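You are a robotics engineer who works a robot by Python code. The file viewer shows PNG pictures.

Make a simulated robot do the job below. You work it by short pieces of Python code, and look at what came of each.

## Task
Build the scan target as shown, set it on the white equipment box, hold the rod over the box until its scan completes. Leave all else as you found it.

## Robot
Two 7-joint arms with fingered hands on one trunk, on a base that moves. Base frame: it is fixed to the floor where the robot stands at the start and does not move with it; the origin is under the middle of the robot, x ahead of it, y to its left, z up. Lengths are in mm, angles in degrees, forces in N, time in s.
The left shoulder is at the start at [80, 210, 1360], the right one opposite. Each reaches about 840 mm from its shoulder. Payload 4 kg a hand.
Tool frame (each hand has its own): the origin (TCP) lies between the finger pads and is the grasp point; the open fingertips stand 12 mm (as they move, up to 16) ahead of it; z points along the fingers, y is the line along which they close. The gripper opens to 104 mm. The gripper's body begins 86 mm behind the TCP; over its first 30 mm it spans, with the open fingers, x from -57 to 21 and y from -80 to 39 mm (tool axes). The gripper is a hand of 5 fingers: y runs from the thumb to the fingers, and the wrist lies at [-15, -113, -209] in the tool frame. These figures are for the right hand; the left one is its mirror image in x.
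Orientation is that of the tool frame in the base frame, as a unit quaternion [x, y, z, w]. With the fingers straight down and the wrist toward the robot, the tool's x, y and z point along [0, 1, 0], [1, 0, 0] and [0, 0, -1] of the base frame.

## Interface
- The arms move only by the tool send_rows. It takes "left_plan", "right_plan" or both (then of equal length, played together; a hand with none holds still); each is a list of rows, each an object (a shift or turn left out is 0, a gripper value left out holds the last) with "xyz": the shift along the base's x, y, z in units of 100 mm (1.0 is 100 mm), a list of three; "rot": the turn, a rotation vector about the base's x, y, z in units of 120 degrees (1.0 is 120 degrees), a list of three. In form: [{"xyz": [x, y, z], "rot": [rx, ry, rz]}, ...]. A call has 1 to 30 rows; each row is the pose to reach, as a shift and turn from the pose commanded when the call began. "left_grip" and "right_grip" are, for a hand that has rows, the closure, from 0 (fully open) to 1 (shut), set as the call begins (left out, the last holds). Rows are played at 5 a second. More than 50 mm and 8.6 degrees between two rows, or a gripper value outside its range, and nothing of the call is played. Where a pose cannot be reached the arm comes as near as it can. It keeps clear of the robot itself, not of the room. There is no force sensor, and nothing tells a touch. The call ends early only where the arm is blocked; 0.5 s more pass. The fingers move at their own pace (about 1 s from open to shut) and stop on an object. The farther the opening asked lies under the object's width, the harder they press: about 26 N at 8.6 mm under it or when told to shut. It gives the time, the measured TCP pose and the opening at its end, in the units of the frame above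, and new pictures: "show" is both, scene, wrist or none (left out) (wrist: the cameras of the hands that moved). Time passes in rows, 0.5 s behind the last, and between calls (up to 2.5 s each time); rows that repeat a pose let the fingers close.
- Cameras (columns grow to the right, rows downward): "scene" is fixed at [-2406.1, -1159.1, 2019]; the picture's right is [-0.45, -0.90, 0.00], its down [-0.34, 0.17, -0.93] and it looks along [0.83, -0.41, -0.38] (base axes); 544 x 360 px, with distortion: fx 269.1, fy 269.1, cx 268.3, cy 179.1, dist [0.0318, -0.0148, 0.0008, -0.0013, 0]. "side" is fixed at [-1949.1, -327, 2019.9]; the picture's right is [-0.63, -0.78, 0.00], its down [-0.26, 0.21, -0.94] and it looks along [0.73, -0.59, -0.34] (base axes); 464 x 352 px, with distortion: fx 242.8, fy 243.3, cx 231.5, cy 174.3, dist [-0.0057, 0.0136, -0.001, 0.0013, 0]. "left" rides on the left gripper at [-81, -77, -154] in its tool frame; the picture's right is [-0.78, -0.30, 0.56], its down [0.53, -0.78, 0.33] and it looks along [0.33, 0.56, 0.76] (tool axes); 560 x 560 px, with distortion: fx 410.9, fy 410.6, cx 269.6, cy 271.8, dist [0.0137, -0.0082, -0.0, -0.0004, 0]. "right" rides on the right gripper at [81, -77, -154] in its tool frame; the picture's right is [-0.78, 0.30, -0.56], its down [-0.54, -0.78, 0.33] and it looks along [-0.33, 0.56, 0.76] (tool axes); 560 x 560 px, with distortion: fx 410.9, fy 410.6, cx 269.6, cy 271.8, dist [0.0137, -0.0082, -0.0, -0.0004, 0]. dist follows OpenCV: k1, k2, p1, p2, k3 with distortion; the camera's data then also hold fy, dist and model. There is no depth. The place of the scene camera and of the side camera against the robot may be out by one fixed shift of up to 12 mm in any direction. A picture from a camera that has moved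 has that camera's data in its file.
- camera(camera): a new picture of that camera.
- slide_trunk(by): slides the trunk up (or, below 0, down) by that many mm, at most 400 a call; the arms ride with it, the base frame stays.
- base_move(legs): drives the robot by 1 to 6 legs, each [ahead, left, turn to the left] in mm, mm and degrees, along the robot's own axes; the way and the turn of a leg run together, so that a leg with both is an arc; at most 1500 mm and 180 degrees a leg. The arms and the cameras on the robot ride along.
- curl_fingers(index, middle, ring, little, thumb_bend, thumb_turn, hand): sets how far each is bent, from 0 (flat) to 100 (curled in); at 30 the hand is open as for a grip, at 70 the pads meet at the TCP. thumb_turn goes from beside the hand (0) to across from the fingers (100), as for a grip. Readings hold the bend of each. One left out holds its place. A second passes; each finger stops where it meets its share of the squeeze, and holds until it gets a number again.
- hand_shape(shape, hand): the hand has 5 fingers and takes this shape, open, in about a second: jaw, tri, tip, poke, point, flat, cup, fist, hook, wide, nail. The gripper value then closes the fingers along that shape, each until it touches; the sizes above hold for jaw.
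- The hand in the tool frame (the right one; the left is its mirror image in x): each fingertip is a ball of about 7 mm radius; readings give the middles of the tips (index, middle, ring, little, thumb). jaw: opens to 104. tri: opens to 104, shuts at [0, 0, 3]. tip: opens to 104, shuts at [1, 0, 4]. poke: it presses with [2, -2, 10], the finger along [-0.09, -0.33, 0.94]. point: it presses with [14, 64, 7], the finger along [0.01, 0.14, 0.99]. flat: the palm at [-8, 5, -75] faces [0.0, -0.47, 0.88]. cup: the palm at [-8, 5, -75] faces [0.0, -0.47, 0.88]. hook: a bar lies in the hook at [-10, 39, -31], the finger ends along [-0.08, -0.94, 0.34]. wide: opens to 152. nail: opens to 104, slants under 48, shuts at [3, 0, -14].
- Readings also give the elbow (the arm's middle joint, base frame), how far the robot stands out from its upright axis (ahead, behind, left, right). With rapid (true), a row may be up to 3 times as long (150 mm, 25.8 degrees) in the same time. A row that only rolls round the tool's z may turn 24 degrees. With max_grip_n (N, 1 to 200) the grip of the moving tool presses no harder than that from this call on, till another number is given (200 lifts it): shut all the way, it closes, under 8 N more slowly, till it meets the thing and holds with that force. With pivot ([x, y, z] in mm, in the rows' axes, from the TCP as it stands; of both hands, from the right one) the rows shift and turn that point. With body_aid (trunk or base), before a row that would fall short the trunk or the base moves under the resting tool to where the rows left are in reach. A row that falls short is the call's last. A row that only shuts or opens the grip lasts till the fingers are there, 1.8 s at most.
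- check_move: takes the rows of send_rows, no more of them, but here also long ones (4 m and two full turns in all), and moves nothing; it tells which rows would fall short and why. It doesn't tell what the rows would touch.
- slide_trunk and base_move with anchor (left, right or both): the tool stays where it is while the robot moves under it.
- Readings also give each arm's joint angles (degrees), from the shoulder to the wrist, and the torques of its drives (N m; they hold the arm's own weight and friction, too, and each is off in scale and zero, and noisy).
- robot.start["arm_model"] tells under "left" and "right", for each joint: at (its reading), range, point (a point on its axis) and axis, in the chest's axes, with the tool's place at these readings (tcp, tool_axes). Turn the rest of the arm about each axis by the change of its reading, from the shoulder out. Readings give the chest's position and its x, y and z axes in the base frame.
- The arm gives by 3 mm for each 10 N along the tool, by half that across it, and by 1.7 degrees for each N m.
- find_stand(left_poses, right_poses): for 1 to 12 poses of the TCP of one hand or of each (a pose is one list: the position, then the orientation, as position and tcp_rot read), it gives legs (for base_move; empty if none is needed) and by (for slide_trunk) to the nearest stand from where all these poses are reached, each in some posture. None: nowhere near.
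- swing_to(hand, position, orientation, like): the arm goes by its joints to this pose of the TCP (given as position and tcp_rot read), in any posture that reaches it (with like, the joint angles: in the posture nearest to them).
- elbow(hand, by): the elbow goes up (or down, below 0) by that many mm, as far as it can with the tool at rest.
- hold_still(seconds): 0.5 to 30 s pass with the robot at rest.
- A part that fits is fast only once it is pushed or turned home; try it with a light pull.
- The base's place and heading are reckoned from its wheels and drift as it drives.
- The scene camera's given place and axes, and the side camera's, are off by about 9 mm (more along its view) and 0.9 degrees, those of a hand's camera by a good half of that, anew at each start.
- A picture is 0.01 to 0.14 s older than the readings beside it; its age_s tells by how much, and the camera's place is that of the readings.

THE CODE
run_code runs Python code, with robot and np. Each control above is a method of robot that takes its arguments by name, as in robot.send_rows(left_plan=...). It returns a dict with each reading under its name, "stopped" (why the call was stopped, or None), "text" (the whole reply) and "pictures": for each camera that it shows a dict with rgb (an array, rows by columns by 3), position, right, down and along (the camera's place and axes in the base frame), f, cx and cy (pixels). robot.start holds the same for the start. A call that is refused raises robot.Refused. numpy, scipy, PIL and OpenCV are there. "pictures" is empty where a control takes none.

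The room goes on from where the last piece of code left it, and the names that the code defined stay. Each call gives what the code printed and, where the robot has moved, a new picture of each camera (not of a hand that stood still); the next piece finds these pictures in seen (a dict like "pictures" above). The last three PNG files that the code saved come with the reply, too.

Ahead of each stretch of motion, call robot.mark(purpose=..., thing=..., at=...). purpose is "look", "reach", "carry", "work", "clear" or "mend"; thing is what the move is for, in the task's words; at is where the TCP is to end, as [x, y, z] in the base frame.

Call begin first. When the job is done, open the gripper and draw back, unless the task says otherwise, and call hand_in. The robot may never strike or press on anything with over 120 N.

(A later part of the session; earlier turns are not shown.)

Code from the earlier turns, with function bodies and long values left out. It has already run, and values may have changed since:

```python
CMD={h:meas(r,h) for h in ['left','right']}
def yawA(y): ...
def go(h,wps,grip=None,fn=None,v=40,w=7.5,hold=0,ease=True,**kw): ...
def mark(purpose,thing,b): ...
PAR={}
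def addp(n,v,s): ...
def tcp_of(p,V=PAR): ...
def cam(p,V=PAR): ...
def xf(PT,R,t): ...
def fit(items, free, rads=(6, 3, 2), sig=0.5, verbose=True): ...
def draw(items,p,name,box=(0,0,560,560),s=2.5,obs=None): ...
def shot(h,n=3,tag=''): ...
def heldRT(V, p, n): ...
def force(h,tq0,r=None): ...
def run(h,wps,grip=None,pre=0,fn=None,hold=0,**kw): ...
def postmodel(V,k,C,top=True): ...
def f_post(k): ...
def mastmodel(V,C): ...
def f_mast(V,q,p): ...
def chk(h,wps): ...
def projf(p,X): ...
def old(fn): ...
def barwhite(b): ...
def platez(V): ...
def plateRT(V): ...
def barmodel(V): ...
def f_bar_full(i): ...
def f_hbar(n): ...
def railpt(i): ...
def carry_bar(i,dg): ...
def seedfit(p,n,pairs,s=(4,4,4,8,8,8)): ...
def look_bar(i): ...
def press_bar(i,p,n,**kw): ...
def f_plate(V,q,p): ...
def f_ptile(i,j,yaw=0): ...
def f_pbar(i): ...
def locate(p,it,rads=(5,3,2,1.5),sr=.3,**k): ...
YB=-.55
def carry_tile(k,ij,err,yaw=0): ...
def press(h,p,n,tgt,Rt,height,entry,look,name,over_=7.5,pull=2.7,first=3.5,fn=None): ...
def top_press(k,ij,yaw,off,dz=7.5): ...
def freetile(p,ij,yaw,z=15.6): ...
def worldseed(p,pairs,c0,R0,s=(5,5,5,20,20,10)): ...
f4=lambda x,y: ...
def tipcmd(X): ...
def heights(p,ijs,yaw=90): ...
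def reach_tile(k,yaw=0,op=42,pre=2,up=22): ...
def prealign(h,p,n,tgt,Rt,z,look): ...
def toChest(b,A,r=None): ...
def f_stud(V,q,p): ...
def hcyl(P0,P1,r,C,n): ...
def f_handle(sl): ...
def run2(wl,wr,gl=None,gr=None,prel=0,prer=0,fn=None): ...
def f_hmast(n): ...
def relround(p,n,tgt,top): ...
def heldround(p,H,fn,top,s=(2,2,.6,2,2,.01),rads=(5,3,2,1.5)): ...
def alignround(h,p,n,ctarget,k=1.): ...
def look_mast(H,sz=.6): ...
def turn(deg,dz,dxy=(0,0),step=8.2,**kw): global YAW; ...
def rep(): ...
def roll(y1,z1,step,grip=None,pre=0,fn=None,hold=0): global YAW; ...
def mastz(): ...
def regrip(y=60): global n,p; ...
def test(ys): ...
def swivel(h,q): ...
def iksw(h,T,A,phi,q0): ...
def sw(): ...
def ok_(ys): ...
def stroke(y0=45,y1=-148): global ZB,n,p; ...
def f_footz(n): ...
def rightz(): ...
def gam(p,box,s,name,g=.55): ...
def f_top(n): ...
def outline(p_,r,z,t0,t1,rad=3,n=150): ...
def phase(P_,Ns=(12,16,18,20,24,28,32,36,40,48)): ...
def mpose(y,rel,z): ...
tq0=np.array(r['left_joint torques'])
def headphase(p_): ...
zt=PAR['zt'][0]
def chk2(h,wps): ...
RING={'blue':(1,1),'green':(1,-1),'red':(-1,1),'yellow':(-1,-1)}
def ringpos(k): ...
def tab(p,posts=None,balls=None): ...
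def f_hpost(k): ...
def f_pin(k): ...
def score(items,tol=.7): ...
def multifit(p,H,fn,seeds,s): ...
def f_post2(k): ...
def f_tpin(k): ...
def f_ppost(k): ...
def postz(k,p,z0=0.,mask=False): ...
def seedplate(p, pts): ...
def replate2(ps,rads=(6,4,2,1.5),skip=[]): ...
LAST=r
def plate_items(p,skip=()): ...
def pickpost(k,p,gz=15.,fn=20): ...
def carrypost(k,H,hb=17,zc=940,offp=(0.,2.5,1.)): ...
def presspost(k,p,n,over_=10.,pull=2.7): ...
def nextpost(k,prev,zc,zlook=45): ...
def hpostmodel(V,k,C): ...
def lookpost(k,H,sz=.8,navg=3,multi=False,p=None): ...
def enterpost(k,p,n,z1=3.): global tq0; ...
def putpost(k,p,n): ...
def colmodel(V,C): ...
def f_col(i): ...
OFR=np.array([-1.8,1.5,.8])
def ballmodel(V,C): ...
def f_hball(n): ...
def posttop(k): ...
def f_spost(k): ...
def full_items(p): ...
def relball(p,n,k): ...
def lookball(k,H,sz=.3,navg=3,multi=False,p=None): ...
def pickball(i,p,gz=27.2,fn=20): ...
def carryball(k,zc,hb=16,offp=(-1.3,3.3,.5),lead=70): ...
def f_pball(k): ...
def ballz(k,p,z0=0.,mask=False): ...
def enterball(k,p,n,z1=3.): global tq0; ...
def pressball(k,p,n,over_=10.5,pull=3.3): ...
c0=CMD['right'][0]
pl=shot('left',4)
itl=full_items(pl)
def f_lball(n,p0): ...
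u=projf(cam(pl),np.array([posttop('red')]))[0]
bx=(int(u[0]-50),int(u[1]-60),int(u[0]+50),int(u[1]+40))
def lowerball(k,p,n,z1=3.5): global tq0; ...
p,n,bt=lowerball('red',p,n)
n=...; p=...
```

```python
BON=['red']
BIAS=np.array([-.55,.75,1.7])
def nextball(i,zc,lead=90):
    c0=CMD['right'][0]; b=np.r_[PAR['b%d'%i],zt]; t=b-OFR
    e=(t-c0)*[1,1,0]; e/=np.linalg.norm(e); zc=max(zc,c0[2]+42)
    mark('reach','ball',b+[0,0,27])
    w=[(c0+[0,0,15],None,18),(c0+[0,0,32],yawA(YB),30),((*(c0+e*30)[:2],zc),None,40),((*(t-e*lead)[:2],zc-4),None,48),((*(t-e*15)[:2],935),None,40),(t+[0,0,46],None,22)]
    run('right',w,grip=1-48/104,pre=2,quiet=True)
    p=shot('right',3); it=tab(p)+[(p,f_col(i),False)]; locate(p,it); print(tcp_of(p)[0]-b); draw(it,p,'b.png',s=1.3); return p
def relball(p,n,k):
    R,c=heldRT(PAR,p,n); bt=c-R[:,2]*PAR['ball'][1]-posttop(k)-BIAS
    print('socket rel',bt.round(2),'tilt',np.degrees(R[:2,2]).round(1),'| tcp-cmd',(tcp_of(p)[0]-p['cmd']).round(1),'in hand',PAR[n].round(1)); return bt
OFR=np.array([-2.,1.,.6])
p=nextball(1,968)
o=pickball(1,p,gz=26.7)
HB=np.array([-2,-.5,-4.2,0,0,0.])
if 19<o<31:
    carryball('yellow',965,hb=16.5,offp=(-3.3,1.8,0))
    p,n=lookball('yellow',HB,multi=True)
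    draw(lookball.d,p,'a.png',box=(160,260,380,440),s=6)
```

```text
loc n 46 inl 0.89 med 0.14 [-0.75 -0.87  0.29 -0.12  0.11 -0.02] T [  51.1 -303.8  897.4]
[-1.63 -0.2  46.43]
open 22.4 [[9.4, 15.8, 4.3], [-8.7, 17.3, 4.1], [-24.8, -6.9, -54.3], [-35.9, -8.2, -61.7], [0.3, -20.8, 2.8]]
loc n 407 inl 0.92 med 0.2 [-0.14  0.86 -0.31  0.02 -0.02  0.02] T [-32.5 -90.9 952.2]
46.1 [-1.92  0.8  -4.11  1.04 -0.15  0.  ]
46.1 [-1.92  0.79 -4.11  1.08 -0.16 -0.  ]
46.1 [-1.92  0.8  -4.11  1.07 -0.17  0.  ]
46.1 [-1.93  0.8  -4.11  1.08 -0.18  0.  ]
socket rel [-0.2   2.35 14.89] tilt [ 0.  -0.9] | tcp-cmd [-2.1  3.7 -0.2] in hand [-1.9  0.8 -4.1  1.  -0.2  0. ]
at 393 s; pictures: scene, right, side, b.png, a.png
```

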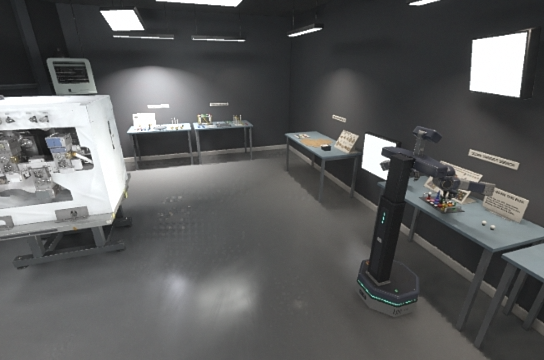

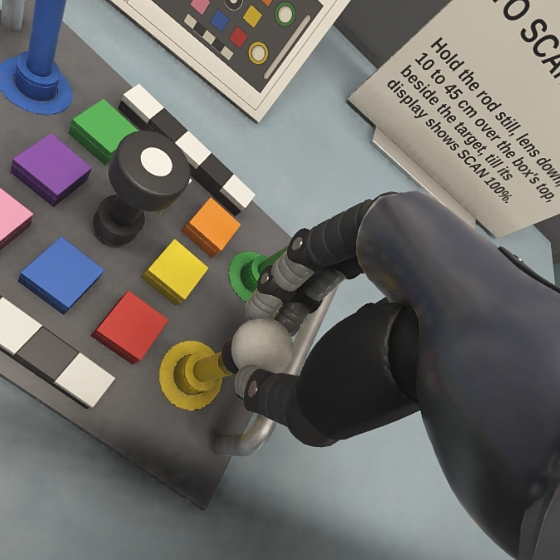

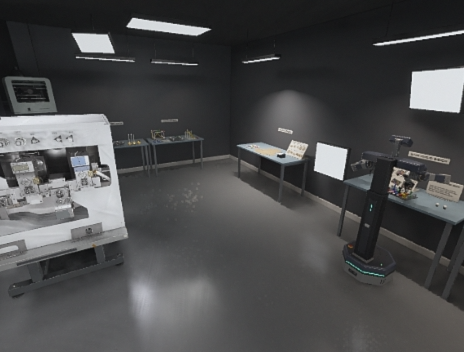

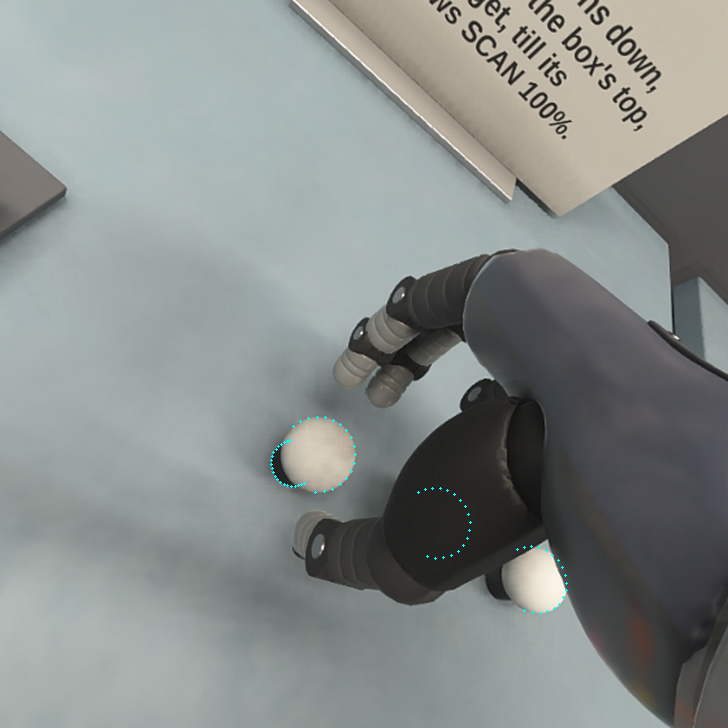

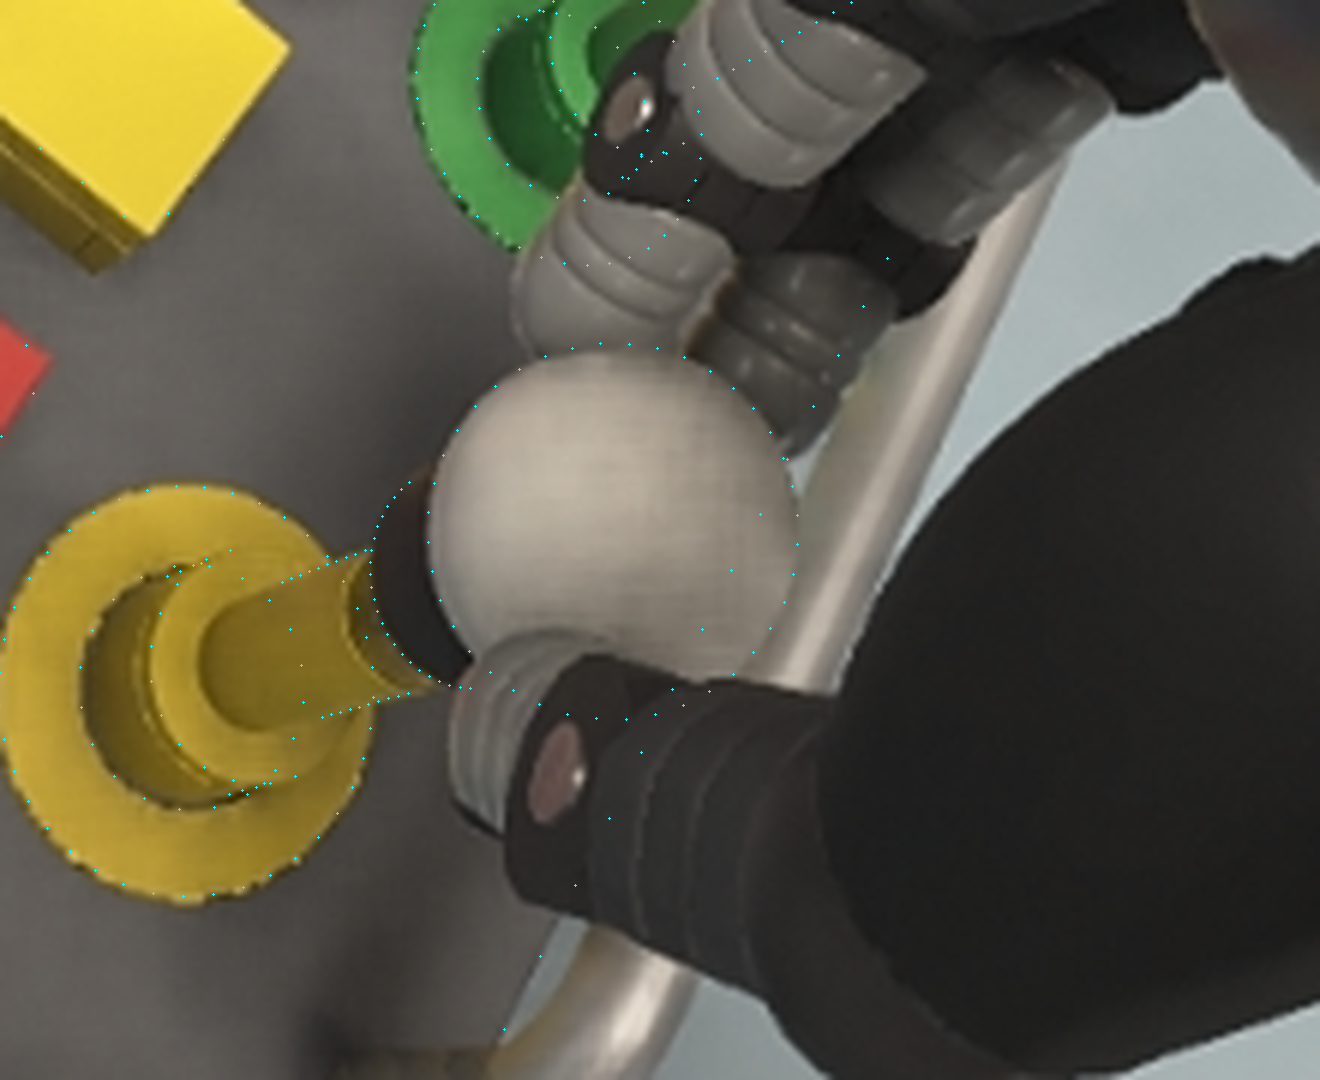

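```python
def putball(k,p,n):
    bt=relball(p,n,k); c0=CMD['right'][0]
    if np.linalg.norm(bt[:2])>.9:
        R,c=heldRT(PAR,p,n); tilt=np.degrees(np.hypot(*R[:2,2]))
        if tilt>2: pos,A=alignround('right',p,n,posttop(k)+BIAS+[0,0,PAR['ball'][1]+11.5])
        else: pos,A=c0-bt+[0,0,11.5],None
        go('right',[(pos,A,3)],quiet=True); p,n=lookball(k,PAR[n]); bt=relball(p,n,k)
        if np.linalg.norm(bt[:2])>2: print('off'); return p,n,False
    p,n,bt=lowerball(k,p,n,z1=3.); ok=False
    if bt[2]<5.5:
        p,n,ok=pressball(k,p,n,over_=10.); print(ok)
    else: print('not entered')
    addp('bz_'+k,PAR.get('bz_'+k,np.array([0.])),3)
    draw([(p,f_pball(k))],p,'a.png',box=(160,260,380,440),s=6); return p,n,ok
p,n,ok=putball('yellow',p,n)
```

```text
socket rel [-0.2   2.35 14.89] tilt [ 0.  -0.9] | tcp-cmd [-2.1  3.7 -0.2] in hand [-1.9  0.8 -4.1  1.  -0.2  0. ]
loc n 401 inl 0.92 med 0.2 [-0.14  1.25 -0.15  0.04 -0.04  0.  ] T [-31.4 -93.4 950.1]
44.7 [-1.99  0.82 -4.07  0.93 -0.27  0.  ]
socket rel [ 0.84 -0.18 12.83] tilt [-0.  -0.8] | tcp-cmd [-1.2  3.6  1.1] in hand [-2.   0.8 -4.1  0.9 -0.3  0. ]
socket rel [ 0.84 -0.18 12.83] tilt [-0.  -0.8] | tcp-cmd [-1.2  3.6  1.1] in hand [-2.   0.8 -4.1  0.9 -0.3  0. ]
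socket rel [ 0.84 -0.18 12.83] tilt [-0.  -0.8] | tcp-cmd [-1.2  3.6  1.1] in hand [-2.   0.8 -4.1  0.9 -0.3  0. ]
F [-0.2  0.6 -0.2]
loc n 391 inl 0.9 med 0.21 [-0.35  0.55 -0.17  0.12  0.1   0.03] T [-32.3 -93.1 940.4]
42.6 [-2.38  0.97 -3.95  0.34 -1.18 -0.  ]
socket rel [-0.08 -0.02  3.22] tilt [-0.9 -0.2] | tcp-cmd [-1.3  3.6  1.2] in hand [-2.4  1.  -4.   0.3 -1.2 -0. ]
socket rel [-0.08 -0.02  3.22] tilt [-0.9 -0.2] | tcp-cmd [-1.3  3.6  1.2] in hand [-2.4  1.  -4.   0.3 -1.2 -0. ]
ball z yellow [[38.62, 3.16], [38.62, 3.16], [38.6, 3.16]]
F press [  3.2   3.  -22.5]
loc n 378 inl 0.91 med 0.21 [-0.13 -0.56  0.22 -0.02  0.12 -0.03] T [-32.2 -92.5 937. ]
44.5 [-2.78  0.95 -2.31 -1.25 -0.89 -0.  ]
socket rel [-0.28  0.11  1.49] tilt [-1.2  1. ] | tcp-cmd [-1.2  4.2 11. ] in hand [-2.8  0.9 -2.3 -1.2 -0.9 -0. ]
ball z yellow [[36.8, 0.84], [36.79, 0.84], [36.78, 0.84]]
[[7.6, 16.5, 3.9], [-9.1, 16.0, 3.3], [2.3, -18.7, 2.6]]
F pull [-0.1 -2.5  3.5]
loc n 381 inl 0.9 med 0.21 [ 0.06  0.83  0.4   0.05 -0.02 -0.01] T [-32.4 -92.5 938.5]
44.0 [-2.65  0.94 -3.58 -0.79 -1.11 -0.  ]
socket rel [-0.47  0.15  1.75] tilt [-0.9  0.8] | tcp-cmd [-1.4  4.2 -0.5] in hand [-2.7  0.9 -3.6 -0.8 -1.1 -0. ]
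ball z yellow [[38.65, 0.79], [38.62, 0.79], [38.61, 0.79]]
hand rise 1.51 ball rise -0.05 [[7.6, 16.5, 3.9], [-10.4, 15.2, 3.4], [2.3, -18.7, 2.6]]
True
at 397 s; pictures: scene, right, side, a.png
```

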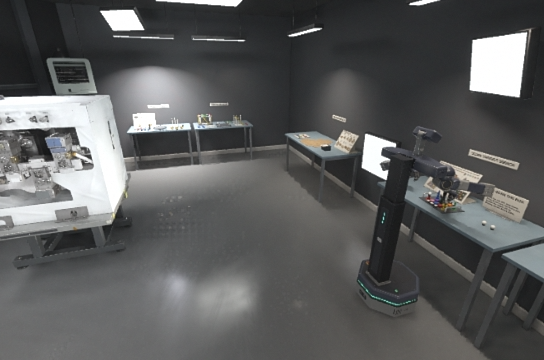

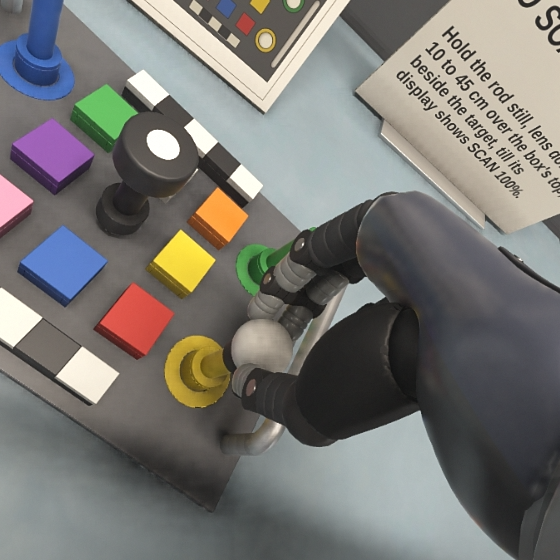

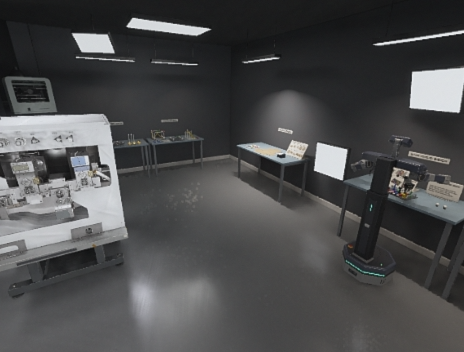

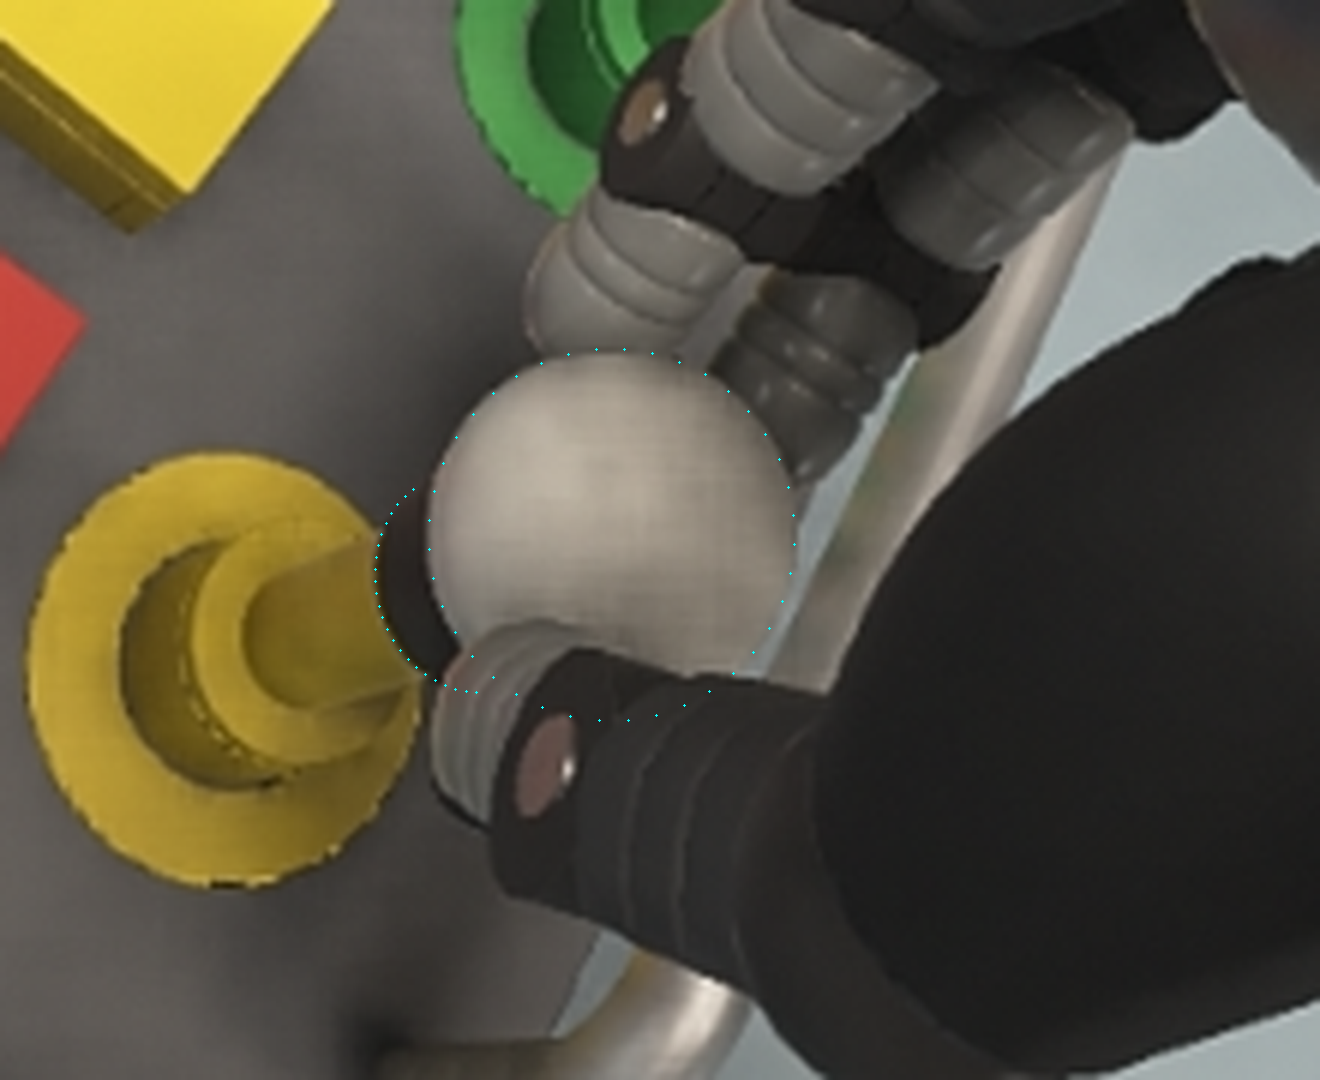

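```python
BON.append('yellow')
PAR['ph_yellow'][0]=49.35; PAR['ph_blue'][0]=79.3
p=nextball(2,978,lead=120)
o=pickball(2,p,gz=26.7)
if 19<o<31:
    carryball('blue',1000,hb=16.,offp=(-3.0,3.0,0),lead=130)
    p,n=lookball('blue',HB,multi=True)
    draw(lookball.d,p,'a.png',s=2.2)
```

```text
loc n 40 inl 0.9 med 0.11 [-1.21 -0.97  0.2  -0.1   0.01  0.  ] T [  51.3 -370.4  897.8]
[-0.66 -1.85 46.87]
open 22.7 [[8.9, 13.8, 3.5], [-9.3, 16.7, 3.2], [-24.9, -7.1, -55.9], [-35.5, -8.5, -61.8], [0.2, -24.1, 3.0]]
loc n 296 inl 0.85 med 0.26 [ 1.05  0.27  0.31 -0.03  0.03  0.07] T [ 92.2  83.3 983.2]
46.9 [-3.17 -0.64 -4.16 -0.76  0.03  0.  ]
46.9 [-3.17 -0.64 -4.15 -0.76 -0.   -0.  ]
46.9 [-3.17 -0.65 -4.17 -0.73 -0.01 -0.  ]
46.9 [-3.16 -0.66 -4.19 -0.73  0.   -0.  ]
socket rel [ 0.12 -2.78 15.41] tilt [0.1 0.7] | tcp-cmd [-0.2  1.9  0.9] in hand [-3.2 -0.6 -4.2 -0.8  0.   0. ]
at 408 s; pictures: scene, right, side, b.png, a.png
```

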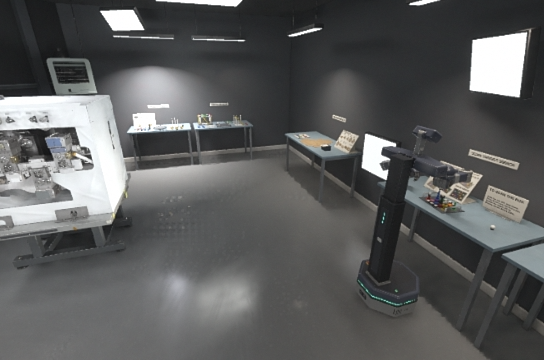

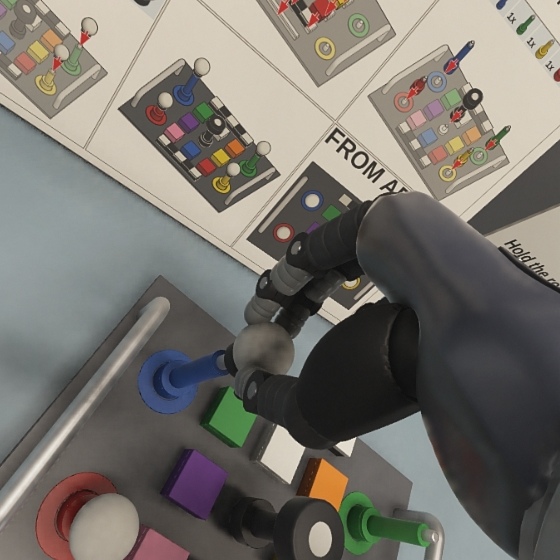

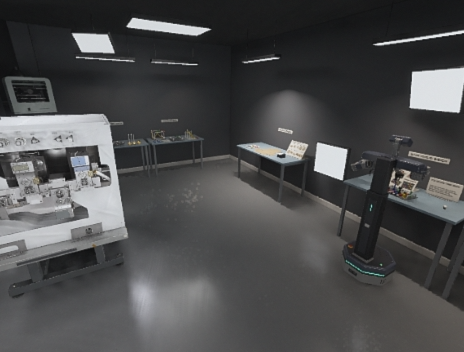

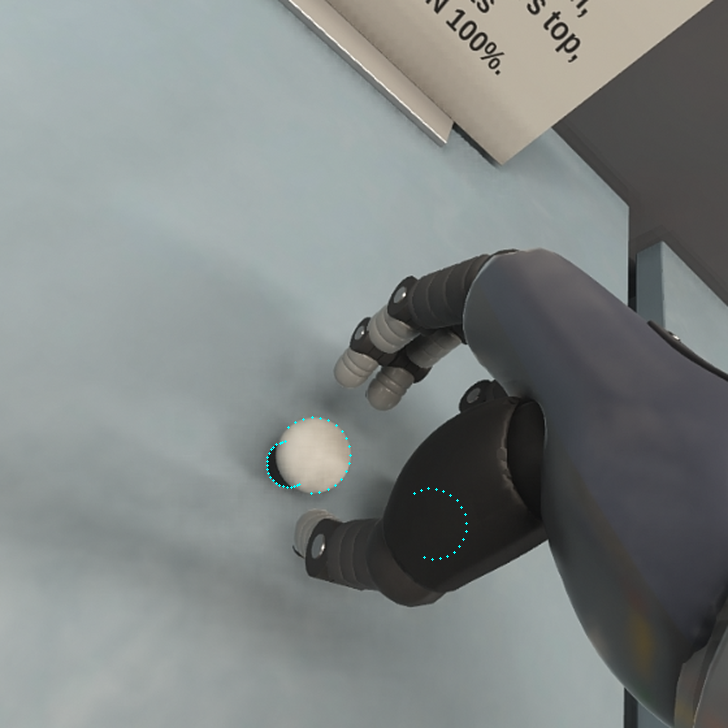

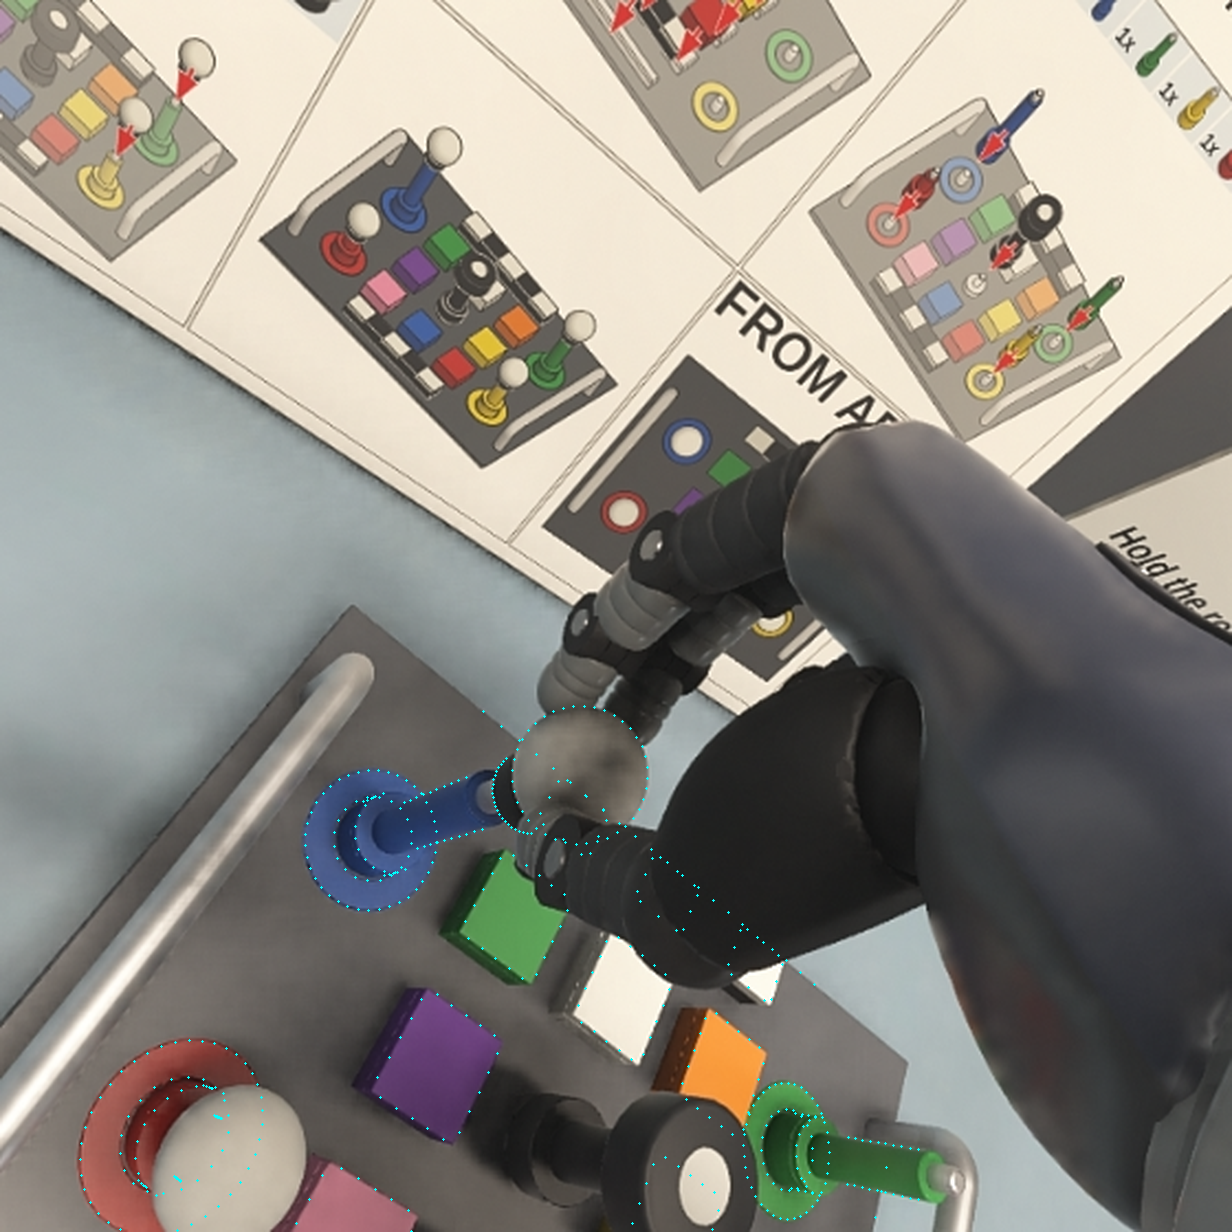

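```python
p,n,ok=putball('blue',p,n)
```

```text
socket rel [ 0.12 -2.78 15.41] tilt [0.1 0.7] | tcp-cmd [-0.2  1.9  0.9] in hand [-3.2 -0.6 -4.2 -0.8  0.   0. ]
loc n 292 inl 0.87 med 0.26 [ 0.47  0.43 -0.16  0.08 -0.    0.11] T [ 91.9  85.5 979.5]
43.8 [-3.17 -0.63 -4.16 -0.67  0.11  0.  ]
socket rel [-0.16 -0.48 11.72] tilt [0.1 0.6] | tcp-cmd [-0.4  1.3  1.1] in hand [-3.2 -0.6 -4.2 -0.7  0.1  0. ]
socket rel [-0.16 -0.48 11.72] tilt [0.1 0.6] | tcp-cmd [-0.4  1.3  1.1] in hand [-3.2 -0.6 -4.2 -0.7  0.1  0. ]
socket rel [-0.16 -0.48 11.72] tilt [0.1 0.6] | tcp-cmd [-0.4  1.3  1.1] in hand [-3.2 -0.6 -4.2 -0.7  0.1  0. ]
F [-0.9 -1.7  1.9]
loc n 271 inl 0.87 med 0.26 [ 1.86  0.41 -0.44  0.1  -0.02  0.08] T [ 92.1  86.5 970.2]
48.2 [-3.17 -0.55 -4.19 -0.59 -0.    0.  ]
socket rel [-0.01  0.6   2.36] tilt [0.1 0.6] | tcp-cmd [-0.4  1.8  0.5] in hand [-3.2 -0.6 -4.2 -0.6 -0.   0. ]
socket rel [-0.01  0.6   2.36] tilt [0.1 0.6] | tcp-cmd [-0.4  1.8  0.5] in hand [-3.2 -0.6 -4.2 -0.6 -0.   0. ]
ball z blue [[23.38, 1.71], [23.33, 1.72], [19.51, 2.31]]
F press [  1.9   2.  -14.7]
loc n 269 inl 0.86 med 0.26 [ 0.04  0.73 -0.48 -0.04  0.02  0.1 ] T [ 92.2  86.7 967.5]
43.9 [-3.73 -1.   -3.14 -1.   -0.66  0.  ]
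socket rel [0.03 0.29 0.76] tilt [-1.   0.8] | tcp-cmd [-0.2  2.1  9.6] in hand [-3.7 -1.  -3.1 -1.  -0.7  0. ]
ball z blue [[32.25, 0.33], [32.22, 0.32], [31.33, 0.31]]
[[8.8, 12.1, 2.9], [-7.6, 15.4, 2.9], [0.8, -20.3, 2.4]]
F pull [-1.4 -0.7  7.3]
loc n 277 inl 0.84 med 0.29 [ 0.41  0.45 -0.35  0.13  0.16 -0.  ] T [ 92.4  86.7 968.8]
45.0 [-3.83 -0.82 -3.93 -0.61 -0.98  0.  ]
socket rel [-0.02  0.45  1.28] tilt [-0.7  0.7] | tcp-cmd [-0.1  2.  -1.5] in hand [-3.8 -0.8 -3.9 -0.6 -1.   0. ]
ball z blue [[29.2, 0.66], [29.19, 0.66], [29.17, 0.66]]
hand rise 1.27 ball rise 0.33 [[8.8, 12.1, 2.9], [-7.6, 15.4, 2.9], [0.8, -20.3, 2.4]]
True
at 412 s; pictures: scene, right, side, a.png
```

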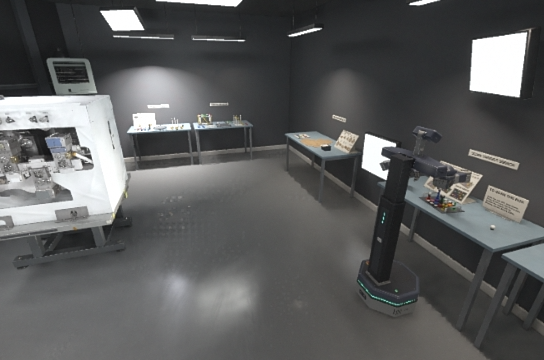

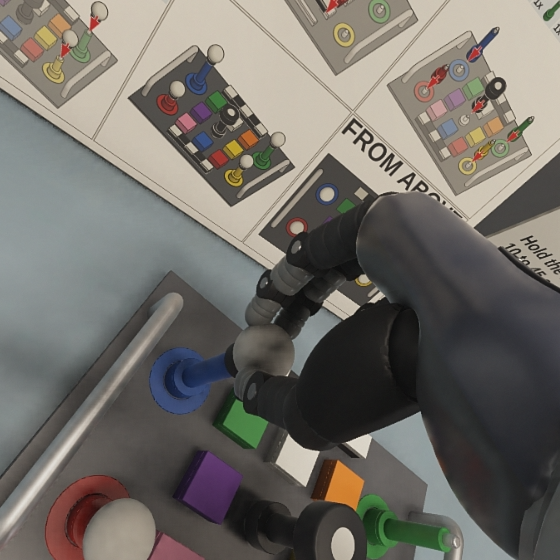

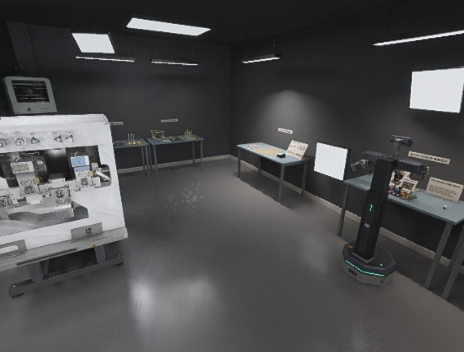

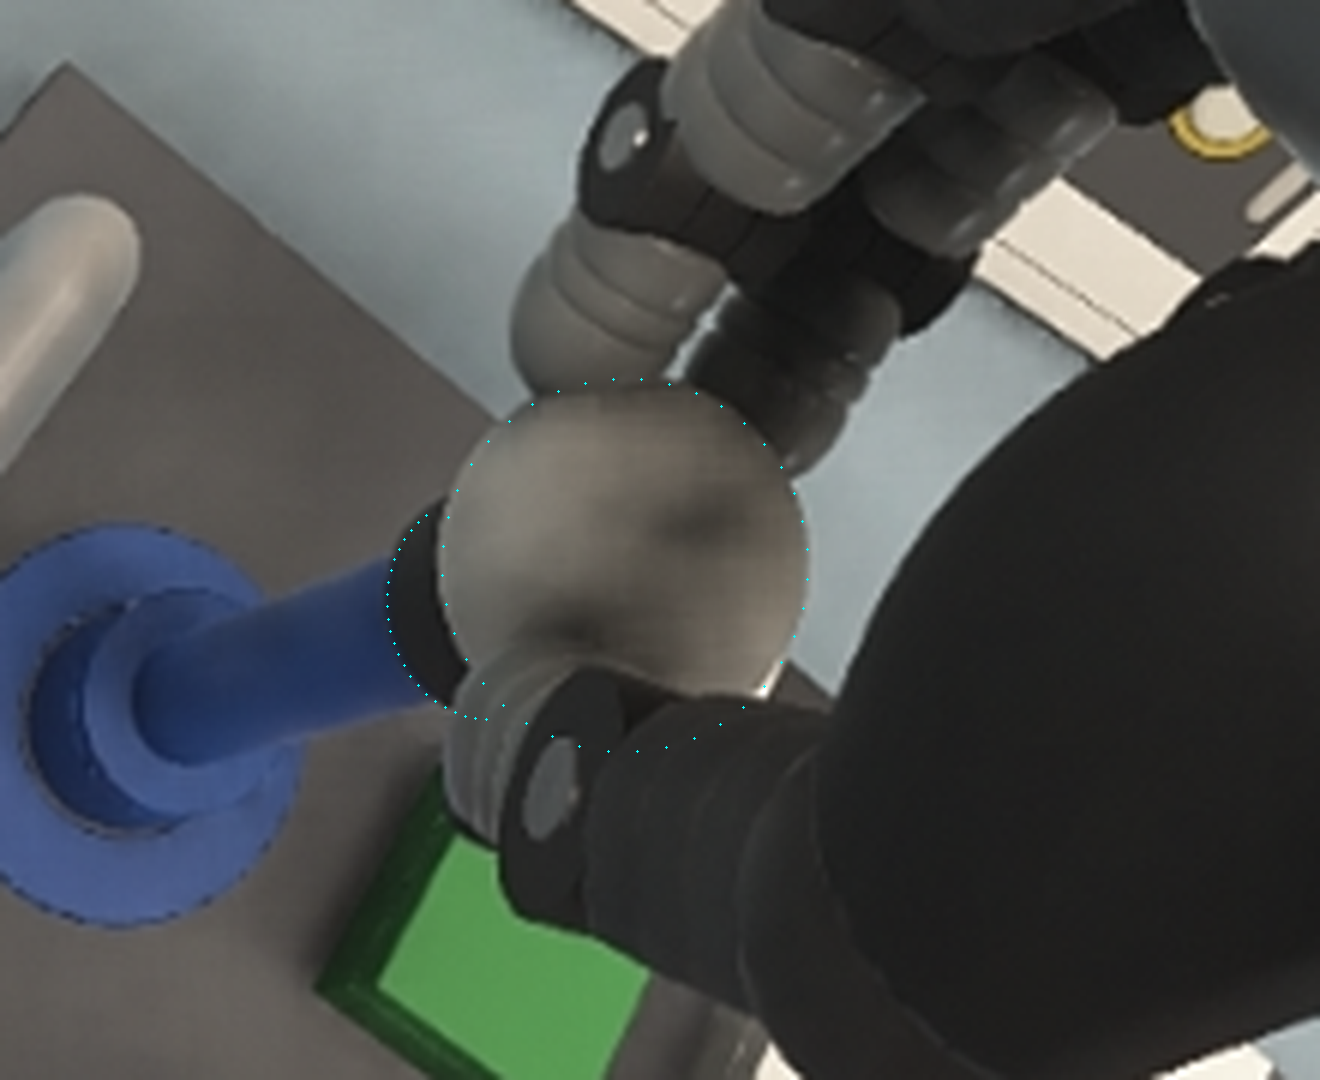

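```python
BON.append('blue')
p=nextball(3,1000,lead=230)
o=pickball(3,p,gz=26.7)
if 19<o<31:
    carryball('green',985,hb=16.,offp=(-3.5,2.2,0),lead=160)
    p,n=lookball('green',HB,multi=True)
    draw(lookball.d,p,'a.png',s=2.2)
```

```text
loc n 39 inl 0.92 med 0.11 [-0.96 -0.53  0.07 -0.06 -0.07 -0.  ] T [  50.7 -431.2  898. ]
[-0.67  2.2  47.04]
open 22.4 [[9.7, 17.2, 3.7], [-8.9, 17.5, 3.2], [-25.2, -6.6, -59.7], [-35.4, -8.4, -65.9], [0.0, -18.3, 2.6]]
loc n 287 inl 0.91 med 0.16 [ 0.54 -0.34  1.07  0.02  0.11  0.04] T [  57.9 -109.5  967.8]
39.5 [-0.32 -0.93 -3.96  0.46 -0.19  0.  ]
39.2 [-0.19 -0.79 -3.87  0.14  0.2   0.  ]
39.0 [-0.18 -0.75 -3.83  0.05  0.27 -0.  ]
38.8 [-0.14 -0.82 -3.86  0.21  0.39 -0.  ]
socket rel [ 3.17 -2.41 15.18] tilt [-0.  -0.4] | tcp-cmd [-0.5  1.3  0.5] in hand [-0.3 -0.9 -4.   0.5 -0.2  0. ]
at 424 s; pictures: scene, right, side, b.png, a.png
```

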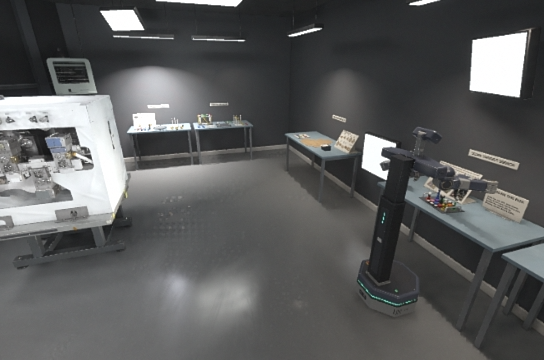

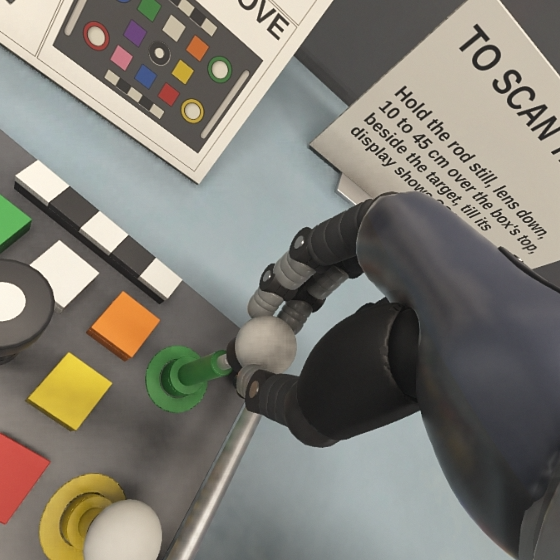

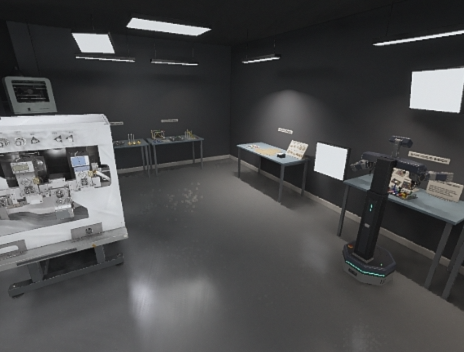

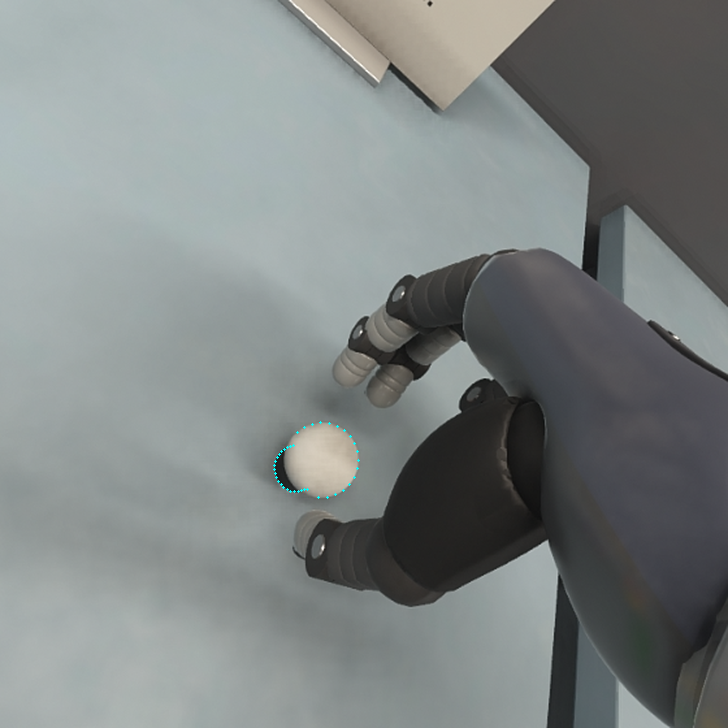

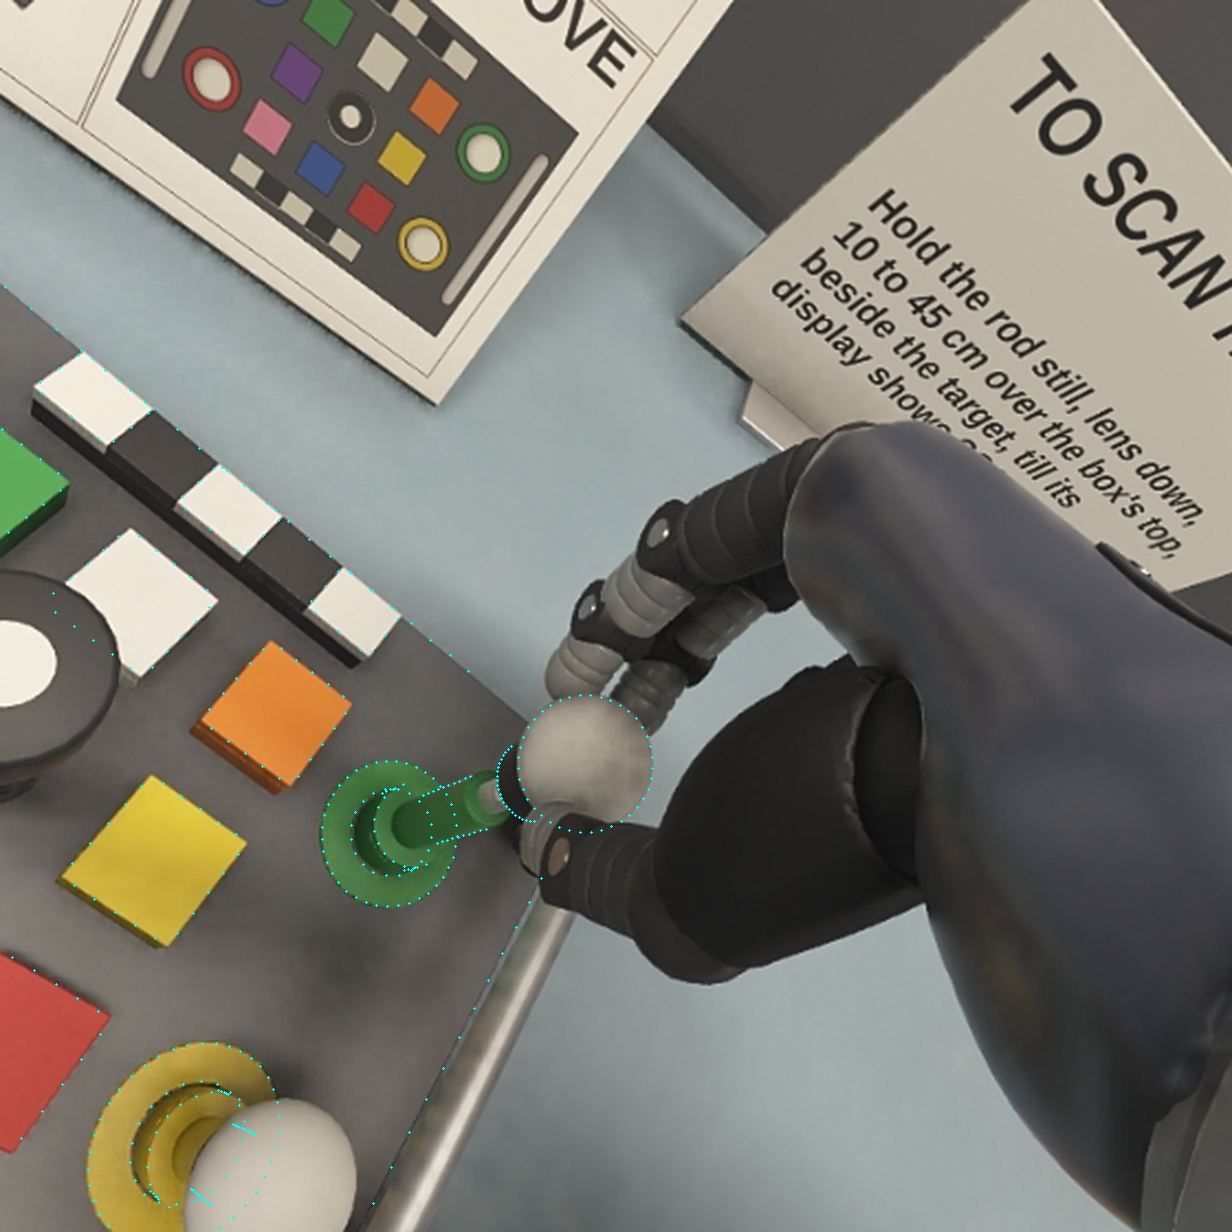

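```python
p,n,ok=putball('green',p,n)
```

```text
socket rel [ 3.17 -2.41 15.18] tilt [-0.  -0.4] | tcp-cmd [-0.5  1.3  0.5] in hand [-0.3 -0.9 -4.   0.5 -0.2  0. ]
loc n 295 inl 0.9 med 0.17 [ 1.94  0.48 -0.18 -0.05  0.14  0.12] T [  54.5 -106.6  963.6]
38.6 [-0.36 -0.67 -3.61  0.    0.06  0.  ]
socket rel [-0.38  0.51 11.29] tilt [0.3 0.1] | tcp-cmd [-0.8  1.8 -0.1] in hand [-0.4 -0.7 -3.6  0.   0.1  0. ]
socket rel [-0.38  0.51 11.29] tilt [0.3 0.1] | tcp-cmd [-0.8  1.8 -0.1] in hand [-0.4 -0.7 -3.6  0.   0.1  0. ]
socket rel [-0.38  0.51 11.29] tilt [0.3 0.1] | tcp-cmd [-0.8  1.8 -0.1] in hand [-0.4 -0.7 -3.6  0.   0.1  0. ]
F [ 0.5  1.3 -1.9]
loc n 300 inl 0.87 med 0.17 [ 0.18  1.88  0.15 -0.01  0.08 -0.01] T [  54.9 -106.7  956.3]
44.6 [-0.38 -0.57 -3.33 -1.6   0.09  0.  ]
socket rel [-0.02 -0.06  4.24] tilt [0.1 1.7] | tcp-cmd [-0.8  2.2  0.9] in hand [-0.4 -0.6 -3.3 -1.6  0.1  0. ]
socket rel [-0.02 -0.06  4.24] tilt [0.1 1.7] | tcp-cmd [-0.8  2.2  0.9] in hand [-0.4 -0.6 -3.3 -1.6  0.1  0. ]
ball z green [[34.31, 3.92], [34.05, 4.12], [34.05, 4.13]]
F press [  3.    3.5 -18.1]
loc n 295 inl 0.85 med 0.19 [-0.47  0.92  0.26 -0.04  0.17  0.04] T [  55.1 -107.   950. ]
45.5 [-0.96 -0.39 -1.02 -0.73 -0.44  0.  ]
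socket rel [0.07 0.19 0.24] tilt [-0.8  0.8] | tcp-cmd [-0.5  1.9  8.5] in hand [-1.  -0.4 -1.  -0.7 -0.4  0. ]
ball z green [[34.44, 0.14], [34.39, 0.13], [34.3, 0.14]]
[[9.7, 17.2, 3.7], [-9.1, 18.6, 2.0], [-1.0, -19.5, 2.9]]
F pull [-3.1  0.6  3.3]
loc n 288 inl 0.86 med 0.17 [-0.28  0.26  0.36  0.01  0.2   0.02] T [  54.6 -107.3  951.7]
48.4 [-0.8  -0.08 -2.41 -0.65 -1.13  0.  ]
socket rel [-0.2   0.16  0.56] tilt [-1.   0.8] | tcp-cmd [-1.1  1.6 -0.7] in hand [-0.8 -0.1 -2.4 -0.6 -1.1  0. ]
ball z green [[41.51, 0.04], [41.47, 0.04], [41.42, 0.04]]
hand rise 1.7 ball rise -0.1 [[9.7, 17.2, 3.7], [-8.7, 18.2, 3.9], [-0.3, -18.6, 3.1]]
True
at 429 s; pictures: scene, right, side, a.png
```

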